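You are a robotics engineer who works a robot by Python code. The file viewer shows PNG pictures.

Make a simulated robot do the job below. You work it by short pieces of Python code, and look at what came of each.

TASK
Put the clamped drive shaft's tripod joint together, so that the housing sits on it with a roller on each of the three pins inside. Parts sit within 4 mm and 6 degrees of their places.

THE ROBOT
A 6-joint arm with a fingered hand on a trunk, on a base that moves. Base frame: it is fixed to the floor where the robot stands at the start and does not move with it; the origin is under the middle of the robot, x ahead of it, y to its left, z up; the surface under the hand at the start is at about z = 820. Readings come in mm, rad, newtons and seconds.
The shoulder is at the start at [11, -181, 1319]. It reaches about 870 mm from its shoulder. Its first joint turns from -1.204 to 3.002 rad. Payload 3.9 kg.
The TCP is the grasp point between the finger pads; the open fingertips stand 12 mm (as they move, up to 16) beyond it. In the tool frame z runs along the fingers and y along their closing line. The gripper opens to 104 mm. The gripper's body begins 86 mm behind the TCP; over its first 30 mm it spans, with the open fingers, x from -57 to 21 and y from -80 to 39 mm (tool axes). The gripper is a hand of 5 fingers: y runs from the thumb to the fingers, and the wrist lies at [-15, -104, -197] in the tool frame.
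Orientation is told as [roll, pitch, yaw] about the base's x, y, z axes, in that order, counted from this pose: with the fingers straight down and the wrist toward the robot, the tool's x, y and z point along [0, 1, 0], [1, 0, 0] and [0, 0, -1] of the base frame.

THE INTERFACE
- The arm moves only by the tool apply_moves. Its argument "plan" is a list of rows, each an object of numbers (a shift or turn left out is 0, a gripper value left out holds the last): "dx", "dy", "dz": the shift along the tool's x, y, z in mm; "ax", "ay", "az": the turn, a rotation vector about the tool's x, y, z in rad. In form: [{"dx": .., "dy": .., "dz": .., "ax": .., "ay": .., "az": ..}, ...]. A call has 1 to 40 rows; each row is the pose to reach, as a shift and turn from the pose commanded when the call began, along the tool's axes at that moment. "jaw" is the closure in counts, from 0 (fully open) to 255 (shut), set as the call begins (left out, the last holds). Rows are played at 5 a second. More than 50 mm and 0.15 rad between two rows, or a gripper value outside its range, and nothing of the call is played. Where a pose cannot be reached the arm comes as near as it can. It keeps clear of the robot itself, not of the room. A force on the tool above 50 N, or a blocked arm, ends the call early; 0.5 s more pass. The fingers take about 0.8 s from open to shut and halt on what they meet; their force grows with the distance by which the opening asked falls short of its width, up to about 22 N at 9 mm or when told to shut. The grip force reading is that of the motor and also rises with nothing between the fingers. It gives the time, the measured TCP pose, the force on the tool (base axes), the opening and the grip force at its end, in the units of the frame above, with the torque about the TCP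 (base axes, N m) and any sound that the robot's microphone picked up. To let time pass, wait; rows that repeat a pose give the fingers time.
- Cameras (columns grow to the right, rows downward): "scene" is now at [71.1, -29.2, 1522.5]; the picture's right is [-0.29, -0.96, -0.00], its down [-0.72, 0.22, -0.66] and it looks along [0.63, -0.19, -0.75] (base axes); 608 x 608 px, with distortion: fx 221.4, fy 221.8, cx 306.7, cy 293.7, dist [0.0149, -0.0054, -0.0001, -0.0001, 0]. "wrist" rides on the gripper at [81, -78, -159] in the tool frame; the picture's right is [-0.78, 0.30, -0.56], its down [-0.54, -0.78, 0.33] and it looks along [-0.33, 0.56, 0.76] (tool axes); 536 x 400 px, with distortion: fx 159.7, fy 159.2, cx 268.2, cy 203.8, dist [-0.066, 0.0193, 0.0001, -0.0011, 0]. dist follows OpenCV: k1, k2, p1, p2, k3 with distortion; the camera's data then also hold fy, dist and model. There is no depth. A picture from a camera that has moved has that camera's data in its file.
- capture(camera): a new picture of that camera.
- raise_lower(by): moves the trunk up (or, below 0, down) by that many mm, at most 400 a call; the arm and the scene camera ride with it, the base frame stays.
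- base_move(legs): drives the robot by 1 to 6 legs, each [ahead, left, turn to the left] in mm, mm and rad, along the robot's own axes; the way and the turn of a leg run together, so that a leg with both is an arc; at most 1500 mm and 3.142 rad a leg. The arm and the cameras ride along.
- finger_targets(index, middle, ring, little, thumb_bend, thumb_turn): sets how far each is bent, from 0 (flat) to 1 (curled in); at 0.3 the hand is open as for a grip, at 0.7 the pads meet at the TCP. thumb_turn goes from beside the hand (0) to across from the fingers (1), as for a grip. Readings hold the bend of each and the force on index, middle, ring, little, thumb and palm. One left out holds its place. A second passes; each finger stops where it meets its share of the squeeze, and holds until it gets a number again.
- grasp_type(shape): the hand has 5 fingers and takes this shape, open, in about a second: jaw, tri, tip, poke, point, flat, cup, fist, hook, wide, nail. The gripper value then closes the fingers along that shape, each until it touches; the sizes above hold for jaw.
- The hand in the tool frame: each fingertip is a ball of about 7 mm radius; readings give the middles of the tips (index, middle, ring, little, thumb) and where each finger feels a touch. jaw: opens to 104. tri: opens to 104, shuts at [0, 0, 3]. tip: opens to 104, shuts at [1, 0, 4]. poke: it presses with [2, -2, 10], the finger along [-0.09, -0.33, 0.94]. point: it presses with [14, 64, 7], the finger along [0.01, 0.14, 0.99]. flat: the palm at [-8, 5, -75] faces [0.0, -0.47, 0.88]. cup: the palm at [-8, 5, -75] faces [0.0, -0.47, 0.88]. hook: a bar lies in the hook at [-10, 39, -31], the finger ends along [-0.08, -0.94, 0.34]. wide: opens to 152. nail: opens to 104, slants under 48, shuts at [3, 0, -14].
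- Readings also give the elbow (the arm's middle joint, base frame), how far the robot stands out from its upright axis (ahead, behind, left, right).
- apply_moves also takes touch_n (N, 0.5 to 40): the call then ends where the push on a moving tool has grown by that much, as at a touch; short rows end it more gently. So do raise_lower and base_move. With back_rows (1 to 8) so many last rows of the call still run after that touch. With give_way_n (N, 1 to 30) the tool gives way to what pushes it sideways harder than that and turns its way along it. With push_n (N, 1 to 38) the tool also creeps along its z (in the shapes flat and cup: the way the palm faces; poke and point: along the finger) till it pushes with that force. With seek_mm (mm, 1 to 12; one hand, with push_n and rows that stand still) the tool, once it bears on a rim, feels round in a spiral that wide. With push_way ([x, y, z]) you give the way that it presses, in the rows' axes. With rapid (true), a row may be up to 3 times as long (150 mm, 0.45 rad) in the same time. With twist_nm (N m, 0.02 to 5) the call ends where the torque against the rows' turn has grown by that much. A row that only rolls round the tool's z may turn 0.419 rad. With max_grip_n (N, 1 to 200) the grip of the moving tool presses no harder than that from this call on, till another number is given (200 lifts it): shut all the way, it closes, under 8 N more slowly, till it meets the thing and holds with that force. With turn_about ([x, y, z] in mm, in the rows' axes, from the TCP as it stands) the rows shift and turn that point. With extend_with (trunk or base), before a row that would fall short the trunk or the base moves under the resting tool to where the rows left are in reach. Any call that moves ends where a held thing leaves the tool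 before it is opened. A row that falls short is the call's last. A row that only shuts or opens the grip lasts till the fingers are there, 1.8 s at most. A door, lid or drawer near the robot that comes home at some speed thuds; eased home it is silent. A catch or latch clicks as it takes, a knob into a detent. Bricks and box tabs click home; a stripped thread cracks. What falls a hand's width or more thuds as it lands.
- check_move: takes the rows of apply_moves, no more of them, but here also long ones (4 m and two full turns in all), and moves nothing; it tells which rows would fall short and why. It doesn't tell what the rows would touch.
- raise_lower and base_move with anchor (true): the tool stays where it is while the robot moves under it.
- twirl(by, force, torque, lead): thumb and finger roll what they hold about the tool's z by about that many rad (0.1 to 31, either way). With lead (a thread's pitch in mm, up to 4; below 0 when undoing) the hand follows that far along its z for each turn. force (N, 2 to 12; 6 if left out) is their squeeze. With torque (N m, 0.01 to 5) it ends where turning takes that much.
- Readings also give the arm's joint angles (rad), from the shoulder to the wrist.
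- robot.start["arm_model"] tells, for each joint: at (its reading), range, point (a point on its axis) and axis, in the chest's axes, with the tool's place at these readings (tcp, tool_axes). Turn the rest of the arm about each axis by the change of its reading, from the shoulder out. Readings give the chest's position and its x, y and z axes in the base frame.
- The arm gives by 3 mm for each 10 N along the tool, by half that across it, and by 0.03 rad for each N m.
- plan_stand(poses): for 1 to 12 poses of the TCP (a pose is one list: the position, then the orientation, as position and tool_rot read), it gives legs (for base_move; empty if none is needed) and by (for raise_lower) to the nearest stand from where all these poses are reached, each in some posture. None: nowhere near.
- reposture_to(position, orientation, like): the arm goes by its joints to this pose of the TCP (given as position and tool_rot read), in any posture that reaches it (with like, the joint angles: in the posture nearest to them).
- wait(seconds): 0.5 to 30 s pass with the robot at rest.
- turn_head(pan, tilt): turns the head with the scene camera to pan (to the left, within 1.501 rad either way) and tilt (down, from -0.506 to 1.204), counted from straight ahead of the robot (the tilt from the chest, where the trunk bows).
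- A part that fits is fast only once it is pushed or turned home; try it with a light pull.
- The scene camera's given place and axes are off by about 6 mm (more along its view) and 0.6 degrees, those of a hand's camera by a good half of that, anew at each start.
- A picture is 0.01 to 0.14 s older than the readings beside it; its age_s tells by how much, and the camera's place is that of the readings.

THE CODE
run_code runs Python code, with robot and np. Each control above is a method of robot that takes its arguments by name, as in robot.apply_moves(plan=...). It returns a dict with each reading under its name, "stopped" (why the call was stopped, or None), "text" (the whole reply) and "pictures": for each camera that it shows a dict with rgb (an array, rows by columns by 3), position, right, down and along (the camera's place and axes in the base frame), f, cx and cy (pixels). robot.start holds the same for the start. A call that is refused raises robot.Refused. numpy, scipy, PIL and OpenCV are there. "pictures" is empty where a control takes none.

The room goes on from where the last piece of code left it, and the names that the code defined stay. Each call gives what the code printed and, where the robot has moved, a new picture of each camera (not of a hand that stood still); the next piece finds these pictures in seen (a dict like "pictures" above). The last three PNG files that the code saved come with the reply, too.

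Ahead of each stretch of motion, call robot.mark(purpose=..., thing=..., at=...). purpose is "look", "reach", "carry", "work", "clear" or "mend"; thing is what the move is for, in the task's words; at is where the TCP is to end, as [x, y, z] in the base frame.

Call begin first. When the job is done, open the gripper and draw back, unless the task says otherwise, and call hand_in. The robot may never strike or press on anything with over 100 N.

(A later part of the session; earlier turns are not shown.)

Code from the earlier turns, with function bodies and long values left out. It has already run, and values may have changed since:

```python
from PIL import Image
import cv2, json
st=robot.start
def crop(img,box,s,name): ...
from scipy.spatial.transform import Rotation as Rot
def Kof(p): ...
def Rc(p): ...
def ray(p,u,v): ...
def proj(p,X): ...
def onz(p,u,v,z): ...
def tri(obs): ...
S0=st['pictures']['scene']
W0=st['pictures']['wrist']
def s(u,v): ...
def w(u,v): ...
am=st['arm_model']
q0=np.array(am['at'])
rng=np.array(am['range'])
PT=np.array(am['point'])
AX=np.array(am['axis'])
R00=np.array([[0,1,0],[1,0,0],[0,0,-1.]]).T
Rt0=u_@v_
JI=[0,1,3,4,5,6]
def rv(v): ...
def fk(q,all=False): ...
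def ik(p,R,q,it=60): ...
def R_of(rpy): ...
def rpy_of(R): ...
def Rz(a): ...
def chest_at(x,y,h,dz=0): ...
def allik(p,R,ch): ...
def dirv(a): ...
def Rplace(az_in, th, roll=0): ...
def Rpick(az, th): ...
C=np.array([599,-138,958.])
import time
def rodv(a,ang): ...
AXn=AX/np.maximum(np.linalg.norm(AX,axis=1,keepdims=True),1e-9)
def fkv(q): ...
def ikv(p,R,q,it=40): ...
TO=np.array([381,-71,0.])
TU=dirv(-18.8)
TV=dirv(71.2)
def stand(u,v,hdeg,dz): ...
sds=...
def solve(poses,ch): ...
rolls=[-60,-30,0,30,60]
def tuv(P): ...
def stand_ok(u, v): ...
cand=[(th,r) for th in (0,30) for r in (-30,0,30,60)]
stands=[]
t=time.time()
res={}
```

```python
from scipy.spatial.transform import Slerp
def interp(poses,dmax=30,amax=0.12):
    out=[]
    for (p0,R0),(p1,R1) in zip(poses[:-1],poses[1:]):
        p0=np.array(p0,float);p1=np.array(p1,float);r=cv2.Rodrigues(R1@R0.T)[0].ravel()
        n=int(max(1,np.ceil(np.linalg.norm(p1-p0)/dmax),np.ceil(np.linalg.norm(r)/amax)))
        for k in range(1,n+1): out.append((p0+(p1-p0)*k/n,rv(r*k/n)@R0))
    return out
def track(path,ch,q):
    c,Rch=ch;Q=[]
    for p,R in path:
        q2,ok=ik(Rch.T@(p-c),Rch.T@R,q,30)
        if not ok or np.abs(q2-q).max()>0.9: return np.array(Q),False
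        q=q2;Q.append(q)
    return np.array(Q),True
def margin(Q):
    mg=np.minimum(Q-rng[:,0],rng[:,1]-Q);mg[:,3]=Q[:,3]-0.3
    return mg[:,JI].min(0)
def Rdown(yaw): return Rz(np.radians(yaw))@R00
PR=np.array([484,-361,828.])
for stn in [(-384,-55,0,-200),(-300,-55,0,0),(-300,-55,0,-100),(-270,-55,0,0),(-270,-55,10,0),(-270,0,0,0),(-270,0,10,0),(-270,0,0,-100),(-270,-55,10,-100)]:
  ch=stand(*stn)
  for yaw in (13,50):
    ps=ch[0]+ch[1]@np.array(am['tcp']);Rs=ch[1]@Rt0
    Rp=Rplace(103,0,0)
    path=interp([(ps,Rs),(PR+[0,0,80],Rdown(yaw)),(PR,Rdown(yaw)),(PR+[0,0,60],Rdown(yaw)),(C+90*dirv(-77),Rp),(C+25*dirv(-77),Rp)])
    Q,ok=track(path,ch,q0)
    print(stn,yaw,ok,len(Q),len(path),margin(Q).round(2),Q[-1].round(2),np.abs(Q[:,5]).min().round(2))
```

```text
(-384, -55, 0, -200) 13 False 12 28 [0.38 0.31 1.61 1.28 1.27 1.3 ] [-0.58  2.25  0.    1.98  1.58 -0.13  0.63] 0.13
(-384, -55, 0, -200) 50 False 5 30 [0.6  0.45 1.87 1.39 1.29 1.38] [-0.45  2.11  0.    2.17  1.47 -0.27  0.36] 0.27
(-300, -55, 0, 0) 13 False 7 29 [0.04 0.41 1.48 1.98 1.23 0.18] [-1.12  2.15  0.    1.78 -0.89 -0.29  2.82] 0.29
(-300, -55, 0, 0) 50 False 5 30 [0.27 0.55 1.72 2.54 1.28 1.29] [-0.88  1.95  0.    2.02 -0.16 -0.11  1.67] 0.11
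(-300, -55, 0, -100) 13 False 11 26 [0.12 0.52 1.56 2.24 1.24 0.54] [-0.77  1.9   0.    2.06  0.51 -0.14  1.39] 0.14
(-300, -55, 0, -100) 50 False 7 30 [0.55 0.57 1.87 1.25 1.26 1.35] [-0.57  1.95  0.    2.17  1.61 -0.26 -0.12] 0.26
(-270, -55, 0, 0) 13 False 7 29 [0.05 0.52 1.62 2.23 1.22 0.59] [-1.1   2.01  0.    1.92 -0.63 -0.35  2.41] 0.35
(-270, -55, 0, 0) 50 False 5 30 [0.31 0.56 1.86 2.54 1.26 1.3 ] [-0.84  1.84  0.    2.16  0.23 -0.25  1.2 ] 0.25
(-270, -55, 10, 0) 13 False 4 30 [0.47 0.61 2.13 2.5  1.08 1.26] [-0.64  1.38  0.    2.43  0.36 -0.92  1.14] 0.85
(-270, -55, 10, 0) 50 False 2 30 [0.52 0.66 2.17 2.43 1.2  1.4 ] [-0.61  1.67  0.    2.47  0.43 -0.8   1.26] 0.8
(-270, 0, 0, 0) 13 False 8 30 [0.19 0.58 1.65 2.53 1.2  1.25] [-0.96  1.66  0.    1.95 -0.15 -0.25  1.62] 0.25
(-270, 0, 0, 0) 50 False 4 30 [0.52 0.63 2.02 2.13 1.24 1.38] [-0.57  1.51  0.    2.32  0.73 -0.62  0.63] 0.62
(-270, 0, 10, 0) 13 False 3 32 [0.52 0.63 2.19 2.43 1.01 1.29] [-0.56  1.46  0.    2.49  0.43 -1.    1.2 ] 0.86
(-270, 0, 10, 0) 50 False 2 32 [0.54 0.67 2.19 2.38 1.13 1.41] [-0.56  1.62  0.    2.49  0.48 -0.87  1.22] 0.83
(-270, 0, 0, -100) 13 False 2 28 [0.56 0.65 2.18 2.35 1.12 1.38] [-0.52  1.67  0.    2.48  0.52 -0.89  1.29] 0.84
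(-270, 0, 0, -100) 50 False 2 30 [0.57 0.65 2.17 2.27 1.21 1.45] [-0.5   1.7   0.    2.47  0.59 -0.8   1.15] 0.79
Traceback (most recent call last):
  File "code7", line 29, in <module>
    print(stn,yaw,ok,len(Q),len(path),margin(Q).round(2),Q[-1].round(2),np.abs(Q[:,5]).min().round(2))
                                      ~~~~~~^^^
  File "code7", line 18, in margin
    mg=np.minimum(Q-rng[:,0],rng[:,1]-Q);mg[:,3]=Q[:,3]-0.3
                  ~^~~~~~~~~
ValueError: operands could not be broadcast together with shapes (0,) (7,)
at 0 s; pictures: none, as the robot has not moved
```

```python
sds=np.array([q0]+[[a,b,0,1.5,c,d,e] for a,b in ((-0.5,2.0),(0.5,0.5)) for c,d,e in ((0,-1,1.9),(0,1,1.5),(-2,-1,-1),(2,-1,0),(-2,1,2),(2,1,-2),(0,1,-2))])
def sols(pose,ch):
    q,mg=solve([pose],ch);out=[]
    for a,m in zip(q[0],mg[0]):
        if m>-0.5 and not any(np.abs(a-o).max()<0.1 for o in out): out.append(a)
    return [o[JI].round(2).tolist() for o in out]
print(rng[JI].T)
for stn in [(-384,-55,0,0),(-384,-55,0,-200),(-300,-55,0,-100),(-270,-55,0,-100),(-270,0,0,-100),(-270,0,0,-200),(-270,50,10,-100)]:
    ch=stand(*stn);print(stn)
    print('  place',sols((C+30*dirv(-77),Rplace(103,0,0)),ch))
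    for yaw in (-20,13,50,90): print('  pick',yaw,sols((PR,Rdown(yaw)),ch))
```

```text
[[-1.152 -0.401  0.035 -2.862 -2.007 -3.002]
 [ 2.967  2.566  2.513  2.862  2.007  3.002]]
(-384, -55, 0, 0)
  place []
  pick -20 [[0.12, 0.27, 1.56, 0.03, -1.08, 0.39]]
  pick 13 [[0.13, 0.43, 1.55, 0.6, -1.06, -0.27], [0.16, 0.64, 1.24, -2.18, 0.89, 2.59]]
  pick 50 [[0.33, 0.51, 1.3, 1.04, -1.32, -1.05], [0.37, 0.6, 0.88, -1.91, 1.21, 1.7]]
  pick 90 [[0.86, 0.52, 0.14, -2.24, 1.51, 0.84], [0.73, 0.42, 0.71, 0.92, -1.69, -1.87]]
(-384, -55, 0, -200)
  place [[0.75, 0.41, 1.16, 1.8, -1.34, 0.38]]
  pick -20 [[-0.8, 2.25, 2.04, 0.47, -0.58, 2.11], [0.3, 0.42, 1.98, 0.2, -1.67, 0.43]]
  pick 13 [[-0.77, 2.11, 1.91, 0.47, -0.15, 1.48], [-0.8, 2.14, 1.7, -0.57, 0.08, 2.54], [-0.8, 2.51, 1.71, -2.66, -0.06, -1.28], [0.26, 0.7, 1.96, 0.78, -1.47, 0.06], [0.29, 0.93, 1.62, -2.08, 1.26, 2.96]]
  pick 50 [[-0.9, 2.2, 1.58, 0.24, 0.52, 1.25], [-0.92, 2.51, 1.42, -2.68, -0.65, -1.78], [0.42, 0.75, 1.73, 1.23, -1.59, -0.62], [0.46, 0.82, 1.31, -1.84, 1.51, 2.13]]
  pick 90 [[-1.13, 2.41, 1.19, 0.25, 1.14, 0.79], [0.76, 0.66, 0.92, -2.02, 1.97, 1.38]]
(-300, -55, 0, -100)
  place [[0.39, 0.42, 1.42, 1.88, -1.23, 0.27]]
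  pick -20 [[-1.09, 2.19, 2.11, 0.01, -0.78, 2.48], [-0.09, 0.36, 2.12, 0.07, -1.43, 0.5]]
  pick 13 [[-1.03, 2.05, 1.86, -0.62, -0.26, 2.46], [-0.17, 0.71, 2.12, 0.64, -1.17, 0.14], [-1.02, 2.48, 2.06, 2.8, 0.49, -0.54]]
  pick 50 [[-1.02, 2.13, 1.93, 1.04, 0.2, 0.32], [-1.07, 2.41, 1.59, -2.36, -0.47, -2.26], [-0.03, 0.85, 1.95, 1.24, -1.24, -0.61], [0.02, 0.9, 1.53, -1.7, 1.18, 2.12]]
  pick 90 [[0.27, 0.67, 1.67, 1.36, -1.81, -1.31], [0.32, 0.72, 1.23, -1.82, 1.75, 1.43]]
(-270, -55, 0, -100)
  place [[0.29, 0.44, 1.57, 1.89, -1.17, 0.31]]
  pick -20 [[-1.1, 2.12, 2.2, -0.02, -0.87, 2.43], [-0.18, 0.98, 2.09, -2.64, 1.23, -2.31], [-0.18, 0.35, 2.21, 0.05, -1.43, 0.53]]
  pick 13 [[-1.01, 1.89, 2.02, -0.32, -0.36, 2.0], [-0.3, 0.78, 2.21, 0.61, -1.11, 0.24]]
  pick 50 [[-0.97, 1.97, 2.01, 0.79, 0.09, 0.44], [-1.02, 2.34, 1.71, -2.38, -0.39, -2.31], [-0.18, 0.97, 2.06, 1.27, -1.1, -0.53], [-0.94, 2.08, 2.07, 1.49, 0.09, -0.15], [-0.12, 0.99, 1.64, -1.64, 1.08, 2.17]]
  pick 90 [[-1.15, 2.23, 1.62, 0.17, 0.71, 0.63], [0.15, 0.75, 1.8, 1.44, -1.73, -1.25], [0.2, 0.77, 1.36, -1.74, 1.7, 1.49]]
(-270, 0, 0, -100)
  place [[0.25, 0.59, 1.53, 2.07, -1.19, 0.23]]
  pick -20 [[-0.98, 1.75, 2.17, 0.02, -0.81, 2.03], [-0.38, 0.77, 2.22, 0.24, -1.22, 0.84]]
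  pick 13 [[-0.78, 1.96, 1.92, -2.62, 0.18, -1.86], [-0.67, 1.65, 1.81, -1.86, 0.27, -2.9]]
  pick 50 [[-0.92, 1.76, 1.73, -0.23, 0.36, 1.29], [-0.93, 2.15, 1.71, -2.83, -0.38, -2.02], [-0.39, 1.33, 1.99, 1.59, -0.75, -0.66], [-0.27, 1.16, 1.56, -1.37, 0.95, 1.98]]
  pick 90 [[0.09, 0.92, 1.73, 1.58, -1.64, -1.36], [-1.13, 2.1, 1.51, 0.02, 0.83, 0.66], [-1.14, 2.42, 1.44, -2.84, -0.89, -2.43], [0.15, 0.89, 1.28, -1.63, 1.68, 1.37]]
(-270, 0, 0, -200)
  place [[-1.1, 2.45, 1.77, 1.3, 1.33, 1.81], [0.29, 0.73, 1.75, 2.1, -1.07, 0.49], [-1.14, 2.56, 1.34, -1.8, -1.45, -0.95], [0.33, 0.54, 1.36, -1.1, 1.26, -2.98]]
  pick -20 []
  pick 13 []
  pick 50 []
  pick 90 [[0.14, 1.17, 1.86, 1.84, -1.6, -1.21], [-0.73, 1.93, 1.56, -0.41, 1.02, 1.07], [0.21, 1.04, 1.43, -1.47, 1.75, 1.56]]
(-270, 50, 10, -100)
  place [[-0.03, 0.77, 1.25, -0.67, 1.22, 2.87], [-0.06, 1.03, 1.49, 2.67, -1.05, -0.11]]
  pick -20 []
  pick 13 []
  pick 50 []
  pick 90 []
at 0 s; pictures: none, as the robot has not moved
```

```python
def elbow_of(q6,ch):
    q=np.zeros(7);q[JI]=q6;pts=fk(q,True)[2];return (ch[0]+pts[[2,4]]@ch[1].T)
for stn in [(-270,-80,-3,0),(-280,-80,0,0),(-280,-80,5,0),(-290,-80,5,-50)]:
    ch=stand(*stn);print(stn)
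    for nm,pose in [('place',(C+25*dirv(-77),Rplace(103,0,0))),('pre',(C+80*dirv(-77),Rplace(103,0,0)))]+[('pick%d'%y,(PR,Rdown(y))) for y in (13,35)]:
        print('  ',nm,[(q,elbow_of(q,ch)[0].round()) for q in sols(pose,ch) if q[1]<1.4 and q[4]<0])
PL=np.array([808,124,828.]);PF=np.array([790,-124,828.]);PH=np.array([753,0,900.])
for stn in [(240,655,-80,-120),(360,655,-80,-120),(360,655,-90,-120),(420,655,-85,-120),(700,150,-170,0),(700,100,170,0),(700,0,170,0),(700,-100,150,0)]:
    ch=stand(*stn);print(stn)
    for nm,pose in [('pin1',(C+30*dirv(163),Rplace(-17,0,0))),('pin3',(C+30*dirv(43),Rplace(223,0,0))),('pin3 30',(C+30*dirv(43),Rplace(223,30,0)))]+[(n+' %d'%y,(P,Rdown(stn[2]+y))) for n,P in (('L',PL),('F',PF),('H',PH),('Hp',C+[0,0,70])) for y in (-30,15)]:
        print('  ',nm,[q for q in sols(pose,ch) if q[1]<1.5])
```

```text
(-270, -80, -3, 0)
   place [([0.39, 0.23, 1.17, 1.79, -1.29, -0.0], array([ 247., -328., 1033.]))]
   pre [([0.51, 0.31, 0.95, 1.86, -1.39, -0.09], array([ 276., -355., 1060.]))]
   pick13 [([-0.15, 0.31, 1.93, 0.43, -1.12, -0.19], array([  79., -345., 1004.]))]
   pick35 [([-0.09, 0.44, 1.87, 0.78, -1.19, -0.57], array([  97., -386., 1019.]))]
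(-280, -80, 0, 0)
   place [([0.38, 0.29, 1.16, 1.85, -1.27, -0.01], array([ 247., -336., 1037.]))]
   pre [([0.5, 0.37, 0.93, 1.92, -1.37, -0.11], array([ 276., -361., 1064.]))]
   pick13 [([-0.19, 0.39, 1.92, 0.46, -1.07, -0.1], array([  73., -367., 1014.]))]
   pick35 [([-0.13, 0.52, 1.87, 0.82, -1.12, -0.52], array([  94., -406., 1032.]))]
(-280, -80, 5, 0)
   place [([0.3, 0.39, 1.24, 1.96, -1.19, -0.01], array([ 247., -354., 1037.]))]
   pre [([0.39, 0.47, 1.03, 2.03, -1.3, -0.1], array([ 270., -376., 1059.]))]
   pick13 [([-0.31, 0.53, 1.97, 0.46, -0.96, 0.07], array([  74., -411., 1039.]))]
   pick35 [([-0.27, 0.67, 1.92, 0.87, -0.96, -0.38], array([  95., -448., 1062.]))]
(-290, -80, 5, -50)
   place [([0.29, 0.44, 1.39, 1.94, -1.14, 0.14], array([ 234., -367.,  992.]))]
   pre [([0.37, 0.52, 1.21, 2.04, -1.24, 0.06], array([ 254., -388., 1013.]))]
   pick13 [([-0.31, 0.66, 2.08, 0.51, -1.04, 0.19], array([  75., -443., 1012.]))]
   pick35 [([-0.28, 0.82, 2.02, 0.92, -0.98, -0.24], array([  96., -480., 1045.]))]
(240, 655, -80, -120)
   pin1 [[0.08, 0.9, 1.57, 2.32, -0.46, 0.18], [0.12, 0.67, 1.25, -0.73, 0.66, 2.93]]
   pin3 [[0.62, -0.2, 0.8, -1.7, -1.78, -3.0], [0.57, -0.25, 1.27, 1.32, 1.71, -0.28]]
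   pin3 30 [[0.69, -0.23, 1.01, -1.36, -1.87, 2.77], [0.65, -0.19, 1.47, 1.68, 1.92, -0.8]]
   L -30 []
   L 15 []
   F -30 [[0.51, -0.36, 1.34, -0.68, -1.33, 0.6], [0.49, -0.09, 1.57, 2.75, 1.49, -2.68]]
   F 15 [[0.5, -0.19, 1.52, -0.03, -1.39, -0.23], [0.51, 0.13, 1.46, -2.85, 1.34, 2.88]]
   H -30 [[0.26, -0.1, 2.21, 2.72, 1.86, -2.87]]
   H 15 [[0.3, -0.29, 2.13, -0.12, -1.8, -0.33]]
   Hp -30 [[0.8, 0.13, 1.67, -0.19, -1.89, 0.35]]
   Hp 15 [[0.78, 0.39, 1.72, 0.57, -1.85, -0.1], [0.81, 0.65, 1.44, -2.34, 1.65, 2.87]]
(360, 655, -80, -120)
   pin1 [[-0.01, 0.88, 1.12, -0.37, 0.85, 2.75]]
   pin3 [[0.36, -0.02, 1.65, 1.53, 1.63, -0.43]]
   pin3 30 [[0.51, -0.02, 1.37, -1.23, -1.82, 2.58], [0.47, 0.09, 1.79, 1.91, 1.95, -0.94]]
   L -30 []
   L 15 [[-0.35, 0.8, 2.44, -2.57, 1.24, -2.79]]
   F -30 [[0.34, -0.14, 1.69, -0.44, -1.45, 0.45]]
   F 15 [[0.33, 0.12, 1.79, 0.27, -1.49, -0.2], [0.34, 0.46, 1.6, -2.52, 1.31, 2.91]]
   H -30 [[0.16, -0.18, 2.26, -0.48, -1.79, 0.24]]
   H 15 [[0.05, 0.41, 2.38, 0.5, -1.71, 0.11], [0.06, 0.97, 2.11, -2.2, 1.29, -2.94]]
   Hp -30 [[0.63, 0.56, 1.86, 0.28, -1.9, 0.5]]
   Hp 15 [[0.58, 0.87, 1.79, 1.04, -1.64, -0.03], [0.64, 0.99, 1.4, -1.98, 1.51, 2.77]]
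(360, 655, -90, -120)
   pin1 [[0.31, 0.82, 1.27, 2.27, -0.85, 0.13], [0.36, 0.64, 0.91, -0.84, 1.03, 2.92]]
   pin3 [[0.44, -0.22, 1.49, 1.39, 1.49, -0.36]]
   pin3 30 [[0.59, -0.21, 1.21, -1.36, -1.7, 2.61], [0.55, -0.15, 1.65, 1.78, 1.77, -0.93]]
   L -30 []
   L 15 []
   F -30 [[0.44, -0.36, 1.47, -0.68, -1.36, 0.54], [0.42, -0.07, 1.69, 2.77, 1.53, -2.7]]
   F 15 [[0.43, -0.18, 1.63, -0.02, -1.44, -0.24], [0.44, 0.17, 1.56, -2.81, 1.37, 2.9]]
   H -30 []
   H 15 [[0.25, -0.14, 2.22, 0.03, -1.85, -0.25]]
   Hp -30 [[0.82, 0.15, 1.63, -0.16, -1.86, 0.35]]
   Hp 15 [[0.81, 0.4, 1.66, 0.58, -1.82, -0.13], [0.83, 0.65, 1.38, -2.35, 1.64, 2.83]]
(420, 655, -85, -120)
   pin1 [[0.22, 0.82, 0.84, -0.58, 1.1, 2.82], [0.18, 1.04, 1.09, 2.64, -0.95, -0.09]]
   pin3 [[0.32, 0.03, 1.69, 1.61, 1.56, -0.44]]
   pin3 30 [[0.48, 0.0, 1.41, -1.19, -1.75, 2.53], [0.45, 0.15, 1.82, 2.02, 1.9, -0.96]]
   L -30 []
   L 15 [[-0.44, 1.1, 2.43, -2.53, 1.04, -2.58]]
   F -30 [[0.33, -0.12, 1.71, -0.42, -1.46, 0.45]]
   F 15 [[0.31, 0.15, 1.81, 0.3, -1.49, -0.19], [0.33, 0.49, 1.61, -2.49, 1.3, 2.91]]
   H -30 [[0.14, -0.06, 2.28, -0.37, -1.82, 0.31]]
   H 15 [[-0.02, 0.61, 2.39, 0.62, -1.57, 0.23], [0.0, 1.09, 2.08, -2.12, 1.17, -2.93]]
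   Hp -30 [[0.66, 0.56, 1.79, 0.27, -1.87, 0.47]]
   Hp 15 [[0.64, 0.83, 1.71, 1.0, -1.66, -0.09], [0.69, 0.96, 1.33, -2.02, 1.52, 2.72]]
(700, 150, -170, 0)
   pin1 []
   pin3 [[-0.34, -0.33, 1.96, 0.72, -0.06, 0.54], [-0.32, -0.36, 1.75, -0.32, 0.14, 1.54], [-0.32, 0.03, 1.72, -2.68, -0.18, -1.99], [-0.34, -0.01, 1.98, 2.33, 0.09, -0.77]]
   pin3 30 []
   L -30 [[-0.71, 0.26, 2.19, -0.27, -0.99, 0.84]]
   L 15 [[-0.87, 0.79, 2.19, 0.3, -0.57, 0.34], [-0.85, 1.34, 2.05, -2.79, 0.36, -2.33]]
   F -30 []
   F 15 []
   H -30 []
   H 15 [[-0.38, 0.06, 2.39, 0.19, -1.38, -0.2], [-0.38, 0.81, 2.23, -2.53, 1.04, -2.91]]
   Hp -30 [[0.32, -0.32, 2.1, 2.52, 1.76, -2.94]]
   Hp 15 []
(700, 100, 170, 0)
   pin1 []
   pin3 [[-0.28, -0.38, 1.93, 1.08, -0.41, 0.14], [-0.25, -0.36, 1.54, -1.14, 0.38, 2.32]]
   pin3 30 []
   L -30 [[-0.37, -0.04, 2.05, -0.36, -1.13, 0.56]]
   L 15 [[-0.43, 0.37, 2.13, 0.39, -1.02, -0.08]]
   F -30 []
   F 15 []
   H -30 [[-0.25, -0.15, 2.31, 2.74, 1.46, -2.78]]
   H 15 [[-0.19, -0.37, 2.24, -0.09, -1.43, -0.46]]
   Hp -30 []
   Hp 15 []
(700, 0, 170, 0)
   pin1 []
   pin3 [[-0.32, -0.04, 2.01, 1.19, -0.31, 0.37], [-0.29, -0.08, 1.63, -0.97, 0.37, 2.44]]
   pin3 30 [[-0.25, -0.31, 2.15, 0.18, -0.81, 0.72], [-0.24, 0.26, 2.03, -2.73, 0.62, -2.06]]
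   L -30 [[-0.49, 0.45, 2.04, -0.08, -1.05, 0.87]]
   L 15 [[-0.62, 0.87, 2.02, 0.62, -0.63, 0.15], [-0.59, 1.11, 1.69, -1.88, 0.41, 2.82]]
   F -30 [[-0.55, -0.25, 2.27, 2.69, 1.1, -2.73]]
   F 15 [[-0.48, 0.24, 2.16, -2.84, 1.02, 2.99]]
   H -30 [[-0.24, -0.24, 2.21, -0.47, -1.34, 0.36]]
   H 15 [[-0.31, 0.26, 2.31, 0.32, -1.33, -0.07], [-0.31, 0.87, 2.1, -2.42, 0.98, -2.98]]
   Hp -30 []
   Hp 15 []
(700, -100, 150, 0)
   pin1 []
   pin3 [[-0.11, 0.01, 1.83, 1.38, -0.64, 0.25], [-0.08, -0.01, 1.4, -1.26, 0.67, 2.74]]
   pin3 30 [[-0.06, -0.23, 2.02, 0.48, -1.02, 0.5], [-0.05, 0.14, 1.75, -2.25, 0.75, -2.73]]
   L -30 [[-0.03, 0.2, 1.73, -0.15, -1.15, 0.61]]
   L 15 [[-0.05, 0.48, 1.75, 0.61, -1.05, -0.2], [-0.03, 0.71, 1.44, -2.15, 0.85, 2.67]]
   F -30 [[-0.4, -0.24, 2.17, 2.67, 1.16, -2.73]]
   F 15 [[-0.34, 0.18, 2.06, -2.85, 1.08, 2.95]]
   H -30 [[-0.0, -0.3, 1.95, -0.57, -1.33, 0.39]]
   H 15 [[-0.02, 0.03, 2.08, 0.18, -1.43, -0.22]]
   Hp -30 []
   Hp 15 []
at 0 s; pictures: none, as the robot has not moved
```

```python
LOG=[]
def brief(r,keys=('clock','position','tool_rot','contact_force','wrist_torque','gripper_width','finger_force','fingertips','finger forces','joint angles','robot x, y, heading','chest position')):
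    print('stopped:',r['stopped'],'|',' | '.join(f"{k}: {r[k]}" for k in keys if k in r))
def keep(r):
    global cur
    if 'position' in r: cur=r
    return r
def pose(r=None):
    r=r or cur;return np.array(r['position'],float),R_of(r['tool_rot'])
def chest(r=None):
    r=r or cur;M=np.array(r['chest axes']).T;u,s_,v=np.linalg.svd(M);return np.array(r['chest position']),u@v
VIEWS={}
def snap(name,cam='wrist'):
    r=robot.capture(camera=cam);p=dict(r['pictures'][cam]);p['tcp']=pose(r if 'position' in r else cur);p['tips']=np.array((r if 'fingertips' in r else cur)['fingertips']);VIEWS[name]=p;return p
W0['tcp']=pose(st);VIEWS['w0']=W0;VIEWS['s0']=S0
robot.mark(purpose='reach',thing='roller',at=[484,-361,828])
r=keep(robot.base_move(legs=[[88,-63,0.085]]));brief(r)
r=keep(robot.grasp_type(shape='tri'));brief(r)
snap('w1');snap('s1','scene')
print(robot.capture(camera='wrist').keys())
qn=np.array(cur['joint angles']);ch=chest()
print(ch[0]+ch[1]@fk(qn)[0])
tgt=(PR+[0,0,110],Rdown(13));print(sols(tgt,ch))
q6=[q for q in sols(tgt,ch) if q[1]<1.4 and q[4]<0][0];qt=np.zeros(7);qt[JI]=q6
for a in np.linspace(0,1,9):
    p,R,pts,_=fk(qn+(qt-qn)*a,True);print((ch[0]+ch[1]@p).round(),(ch[1]@R)[:,2].round(2),(ch[0]+ch[1]@pts[2]).round())
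```

```text
stopped: None | clock: 1.9 | position: [494.5, -261.3, 1064.1] | tool_rot: [0.001, 0.003, 0.086] | contact_force: [0.5, -0.5, 0.1] | wrist_torque: [0.0, 0.0, 0.0] | gripper_width: 103.6 | finger_force: 0.0 | fingertips: [[5.9, 57.7, 2.2], [-11.2, 59.3, 3.1], [-27.8, 59.0, 0.1], [-42.9, 56.3, -18.2], [0.2, -59.1, 1.5]] | finger forces: [0.1, 0.0, 0.1, 0.1, 0.0, 0.0] | joint angles: [-0.614, 2.135, 0.0, 2.513, 0.361, -0.808, 1.899] | robot x, y, heading: [92.7, -53.5, 0.083] | chest position: [62.5, -63.2, 1318.5]
stopped: None | clock: 2.9 | position: [494.1, -261.5, 1064.0] | tool_rot: [0.001, 0.002, 0.086] | contact_force: [0.1, -0.4, -0.1] | wrist_torque: [0.03, 0.01, 0.0] | gripper_width: 101.9 | finger_force: 0.2 | fingertips: [[9.1, 58.1, 2.8], [-9.1, 58.8, 4.0], [-25.7, -6.2, -52.4], [-35.2, -8.9, -55.1], [0.2, -59.1, 1.5]] | finger forces: [0.0, 0.0, 0.0, 0.0, 0.0, 0.1] | joint angles: [-0.614, 2.131, 0.0, 2.513, 0.361, -0.81, 1.897] | robot x, y, heading: [92.5, -53.4, 0.083] | chest position: [62.1, -63.1, 1318.5]
dict_keys(['stopped', 'text', 'taken', 'pictures'])
[ 492.174 -256.967 1067.624]
[[-0.9, 1.69, 2.14, 0.04, -0.48, 1.54], [-0.4, 0.95, 2.24, 0.57, -1.01, 0.47], [-0.37, 1.33, 1.95, -2.15, 0.69, -2.78]]
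[ 492. -257. 1068.] [ 0. -0. -1.] [ 266. -505. 1445.]
[ 504. -283. 1066.] [ 0.03 -0.02 -1.  ] [ 241. -530. 1413.]
[ 511. -308. 1060.] [ 0.05 -0.03 -1.  ] [ 215. -548. 1377.]
[ 513. -331. 1049.] [ 0.06 -0.04 -1.  ] [ 190. -560. 1337.]
[ 512. -351. 1033.] [ 0.05 -0.05 -1.  ] [ 166. -564. 1296.]
[ 507. -365. 1014.] [ 0.04 -0.05 -1.  ] [ 144. -561. 1254.]
[ 501. -372.  990.] [ 0.03 -0.04 -1.  ] [ 124. -550. 1211.]
[ 493. -372.  964.] [ 0.01 -0.03 -1.  ] [ 106. -533. 1170.]
[ 484. -363.  937.] [-0.01 -0.   -1.  ] [  92. -508. 1131.]
at 3 s; pictures: scene, wrist
```

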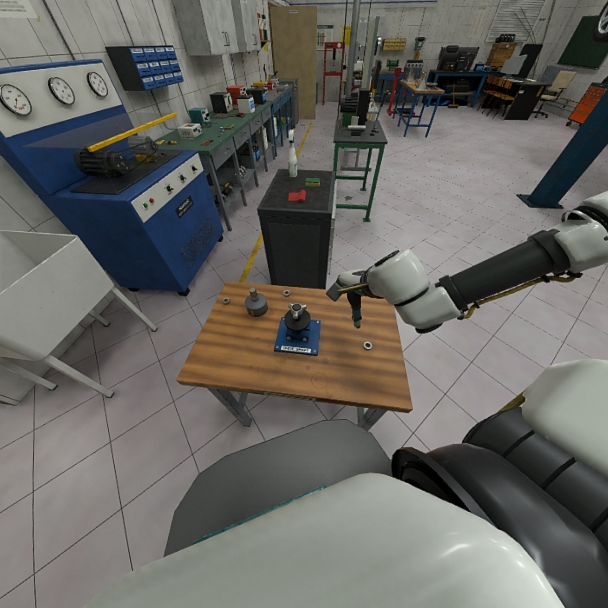

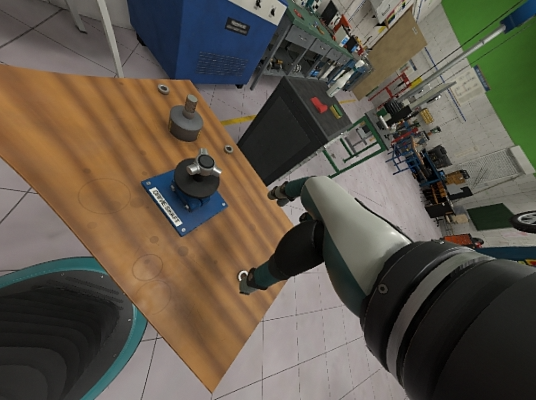

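```python
crop(VIEWS['w1']['rgb'],(130,70,290,300),5,'a.png')
crop(VIEWS['s1']['rgb'],(205,270,405,400),6,'b.png')
tgt=(PR+[0,0,90],Rdown(15))
q6=[q for q in sols(tgt,ch) if q[1]<1.4 and q[4]<0 and abs(q[3])<1.5][0];qt=np.zeros(7);qt[JI]=q6;print(qt)
r=keep(robot.reposture_to(position=tgt[0].tolist(),orientation=rpy_of(tgt[1]).tolist(),like=qt.tolist()));brief(r)
snap('w2');snap('s2','scene')
im=Image.fromarray(VIEWS['w2']['rgb']);im.resize((1608,1200),Image.BICUBIC).save('c.png')
```

```text
[-0.38  0.86  0.    2.2   0.58 -1.01  0.34]
stopped: None | clock: 6.3 | position: [484.1, -363.5, 916.9] | tool_rot: [-0.002, -0.002, 0.256] | contact_force: [0.3, 0.2, 0.6] | wrist_torque: [0.03, 0.0, -0.03] | gripper_width: 101.9 | finger_force: 0.0 | fingertips: [[9.1, 58.1, 2.8], [-9.1, 58.8, 4.0], [-24.5, -6.9, -55.0], [-36.8, -8.4, -61.9], [-0.5, -60.0, 1.1]] | finger forces: [0.0, 0.0, 0.0, 0.0, 0.1, 0.1] | joint angles: [-0.375, 0.85, 0.0, 2.206, 0.565, -1.023, 0.342] | robot x, y, heading: [92.5, -53.4, 0.083] | chest position: [61.4, -63.4, 1319.3]
at 6 s; pictures: scene, wrist, a.png, b.png, c.png
```

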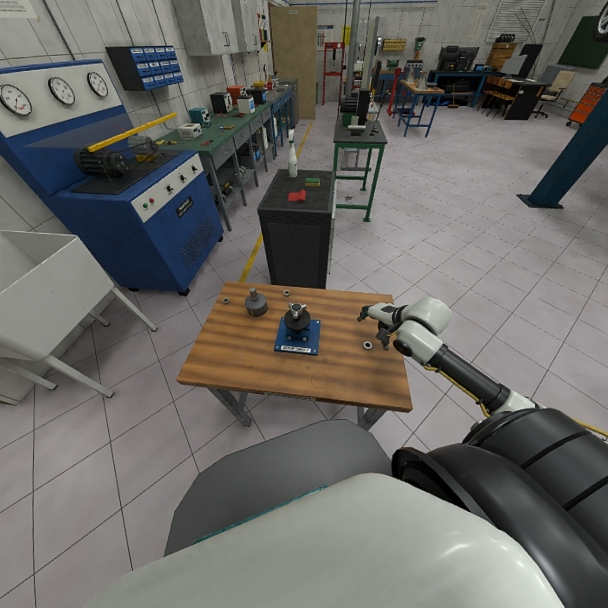

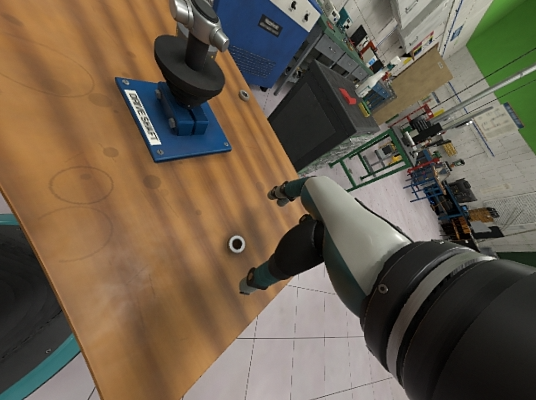

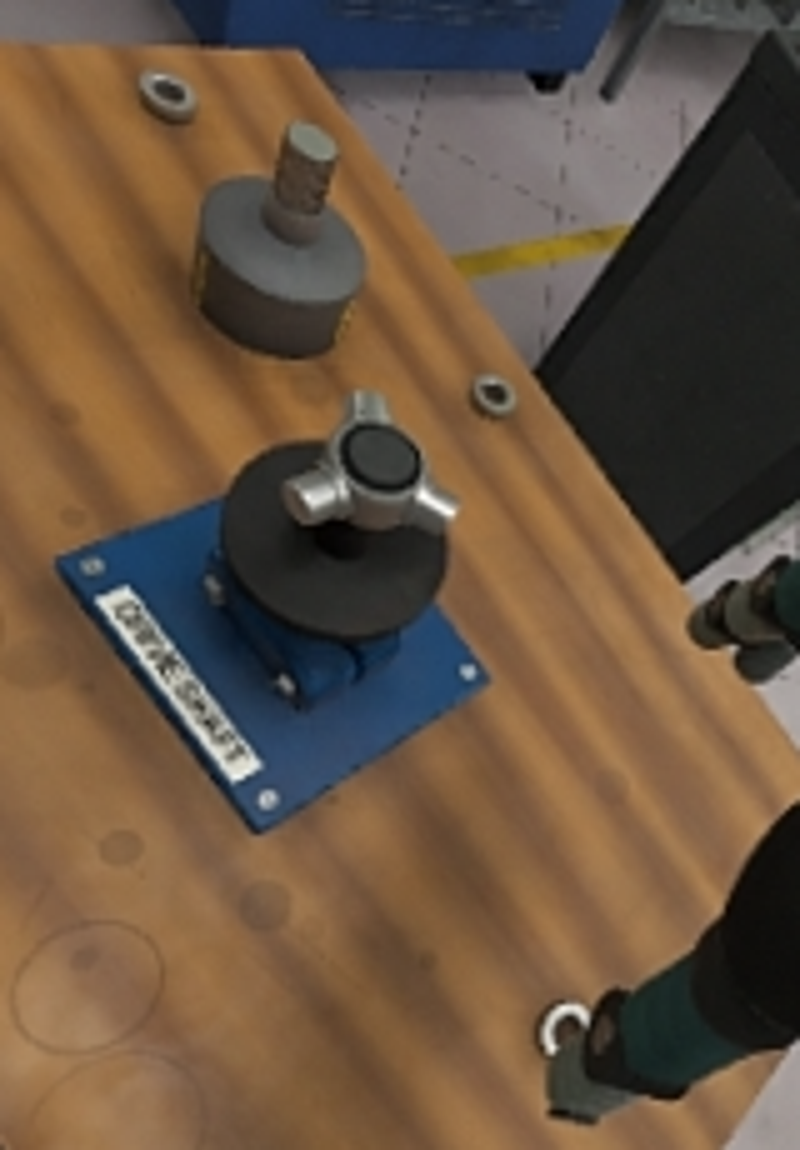

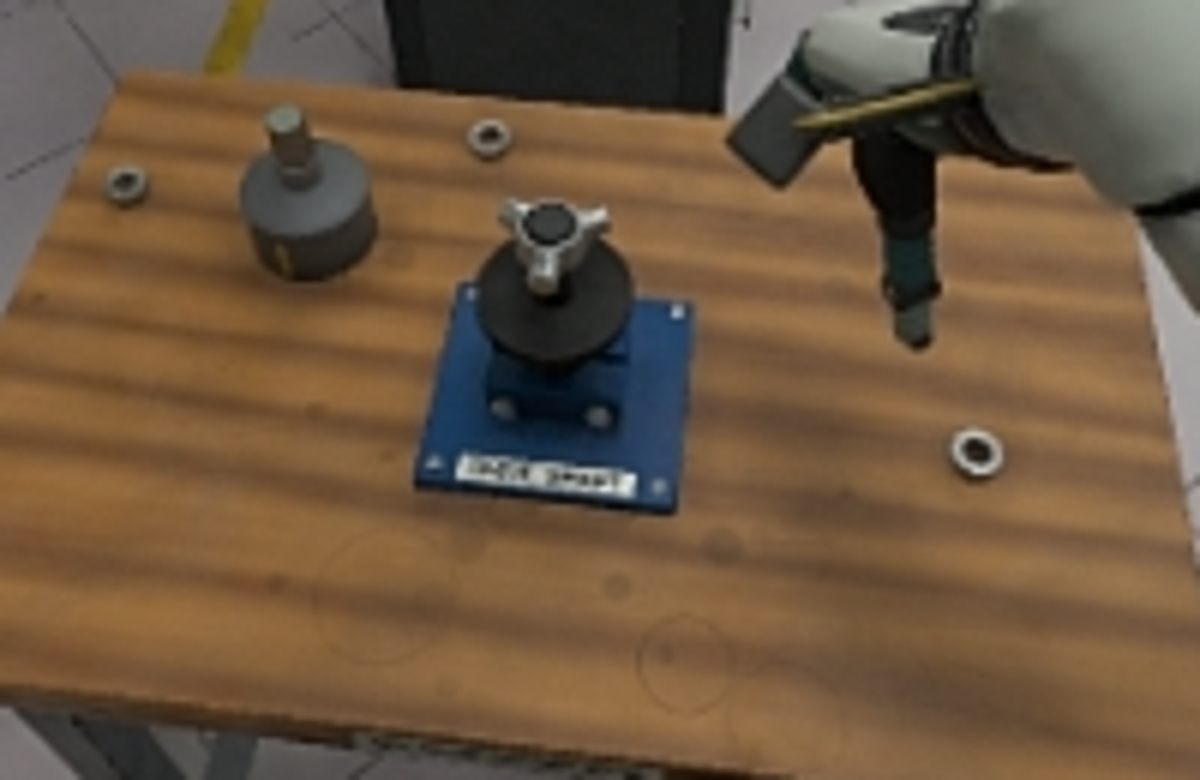

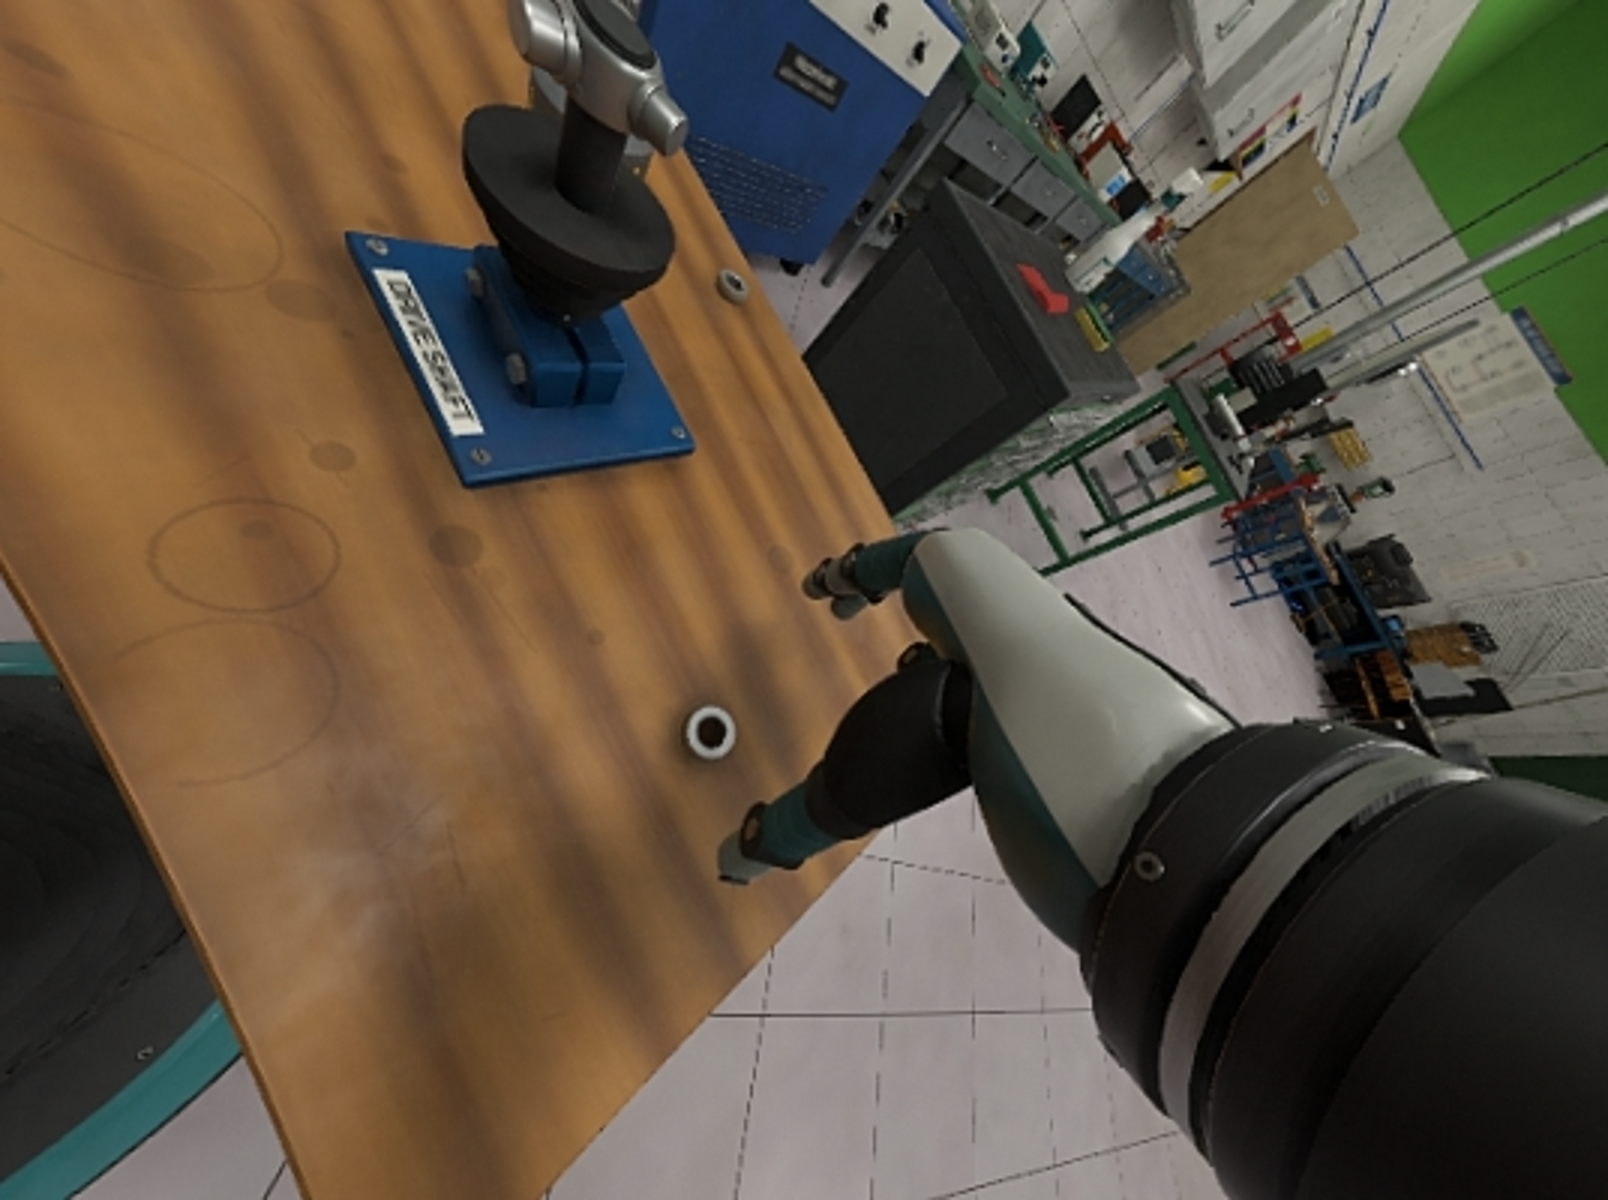

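```python
def snapavg(name,cam='wrist',n=4):
    ps=[robot.capture(camera=cam)['pictures'][cam] for _ in range(n)]
    p=dict(ps[-1]);p['rgb']=np.clip(np.mean([x['rgb'].astype(float) for x in ps],0).round(),0,255).astype(np.uint8)
    p['tcp']=pose();p['tips']=np.array(cur['fingertips']);VIEWS[name]=p
    return p
from PIL import ImageDraw
def zoom(p,c,half,s,name=None,curves=(),pts=(),gamma=1.0,grid=10):
    if np.isscalar(half): half=(half,half)
    x0,y0=int(round(c[0]-half[0])),int(round(c[1]-half[1]));x1,y1=x0+2*half[0],y0+2*half[1]
    a=(255*(p['rgb']/255.)**gamma).astype(np.uint8)
    im=Image.fromarray(a).crop((x0,y0,x1,y1));im=im.resize((im.width*s,im.height*s),Image.BICUBIC)
    d=ImageDraw.Draw(im);T=lambda q:((q[0]-x0+.5)*s-.5,(q[1]-y0+.5)*s-.5)
    if grid:
        for x in range(-(-x0//grid)*grid,x1,grid): X=T((x,0))[0];d.line([(X,0),(X,8)],fill='yellow');d.text((X+2,8),str(x),fill='yellow')
        for y in range(-(-y0//grid)*grid,y1,grid): Y=T((0,y))[1];d.line([(0,Y),(8,Y)],fill='yellow');d.text((10,Y-5),str(y),fill='yellow')
    for cv,col in curves:
        for q in cv: X,Y=T(q);d.ellipse([X-1,Y-1,X+1,Y+1],fill=col)
    for q in pts: X,Y=T(q);d.line([(X-5,Y),(X+5,Y)],fill='red');d.line([(X,Y-5),(X,Y+5)],fill='red')
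    if name: im.save(name)
    return im
def tile(ims,name,cols=None):
    cols=cols or len(ims);w_=max(i.width for i in ims);h_=max(i.height for i in ims)
    o=Image.new('RGB',(w_*cols,h_*(-(-len(ims)//cols))))
    for k,i in enumerate(ims): o.paste(i,((k%cols)*w_,(k//cols)*h_))
    o.save(name)
old=VIEWS['w2']['rgb'].astype(float)
snapavg('w2');snapavg('s2','scene')
print(np.std(old-VIEWS['w2']['rgb']),VIEWS['w2']['position'],VIEWS['w2']['right'])
zoom(VIEWS['w2'],(195,55),55,10,'a.png')
tile([zoom(VIEWS['w2'],(236,244),16,16),zoom(VIEWS['w2'],(244,95),16,16),zoom(VIEWS['w1'],(163,89),16,16),zoom(VIEWS['s2'],(368,345),16,16)],'b.png',2)
zoom(VIEWS['w1'],(203,168),32,16,'c.png')
```

```text
2.381364163369856 [ 387.4 -304.7 1074.4] [ 0.483 -0.674  0.559]
at 6 s; pictures: a.png, b.png, c.png
```

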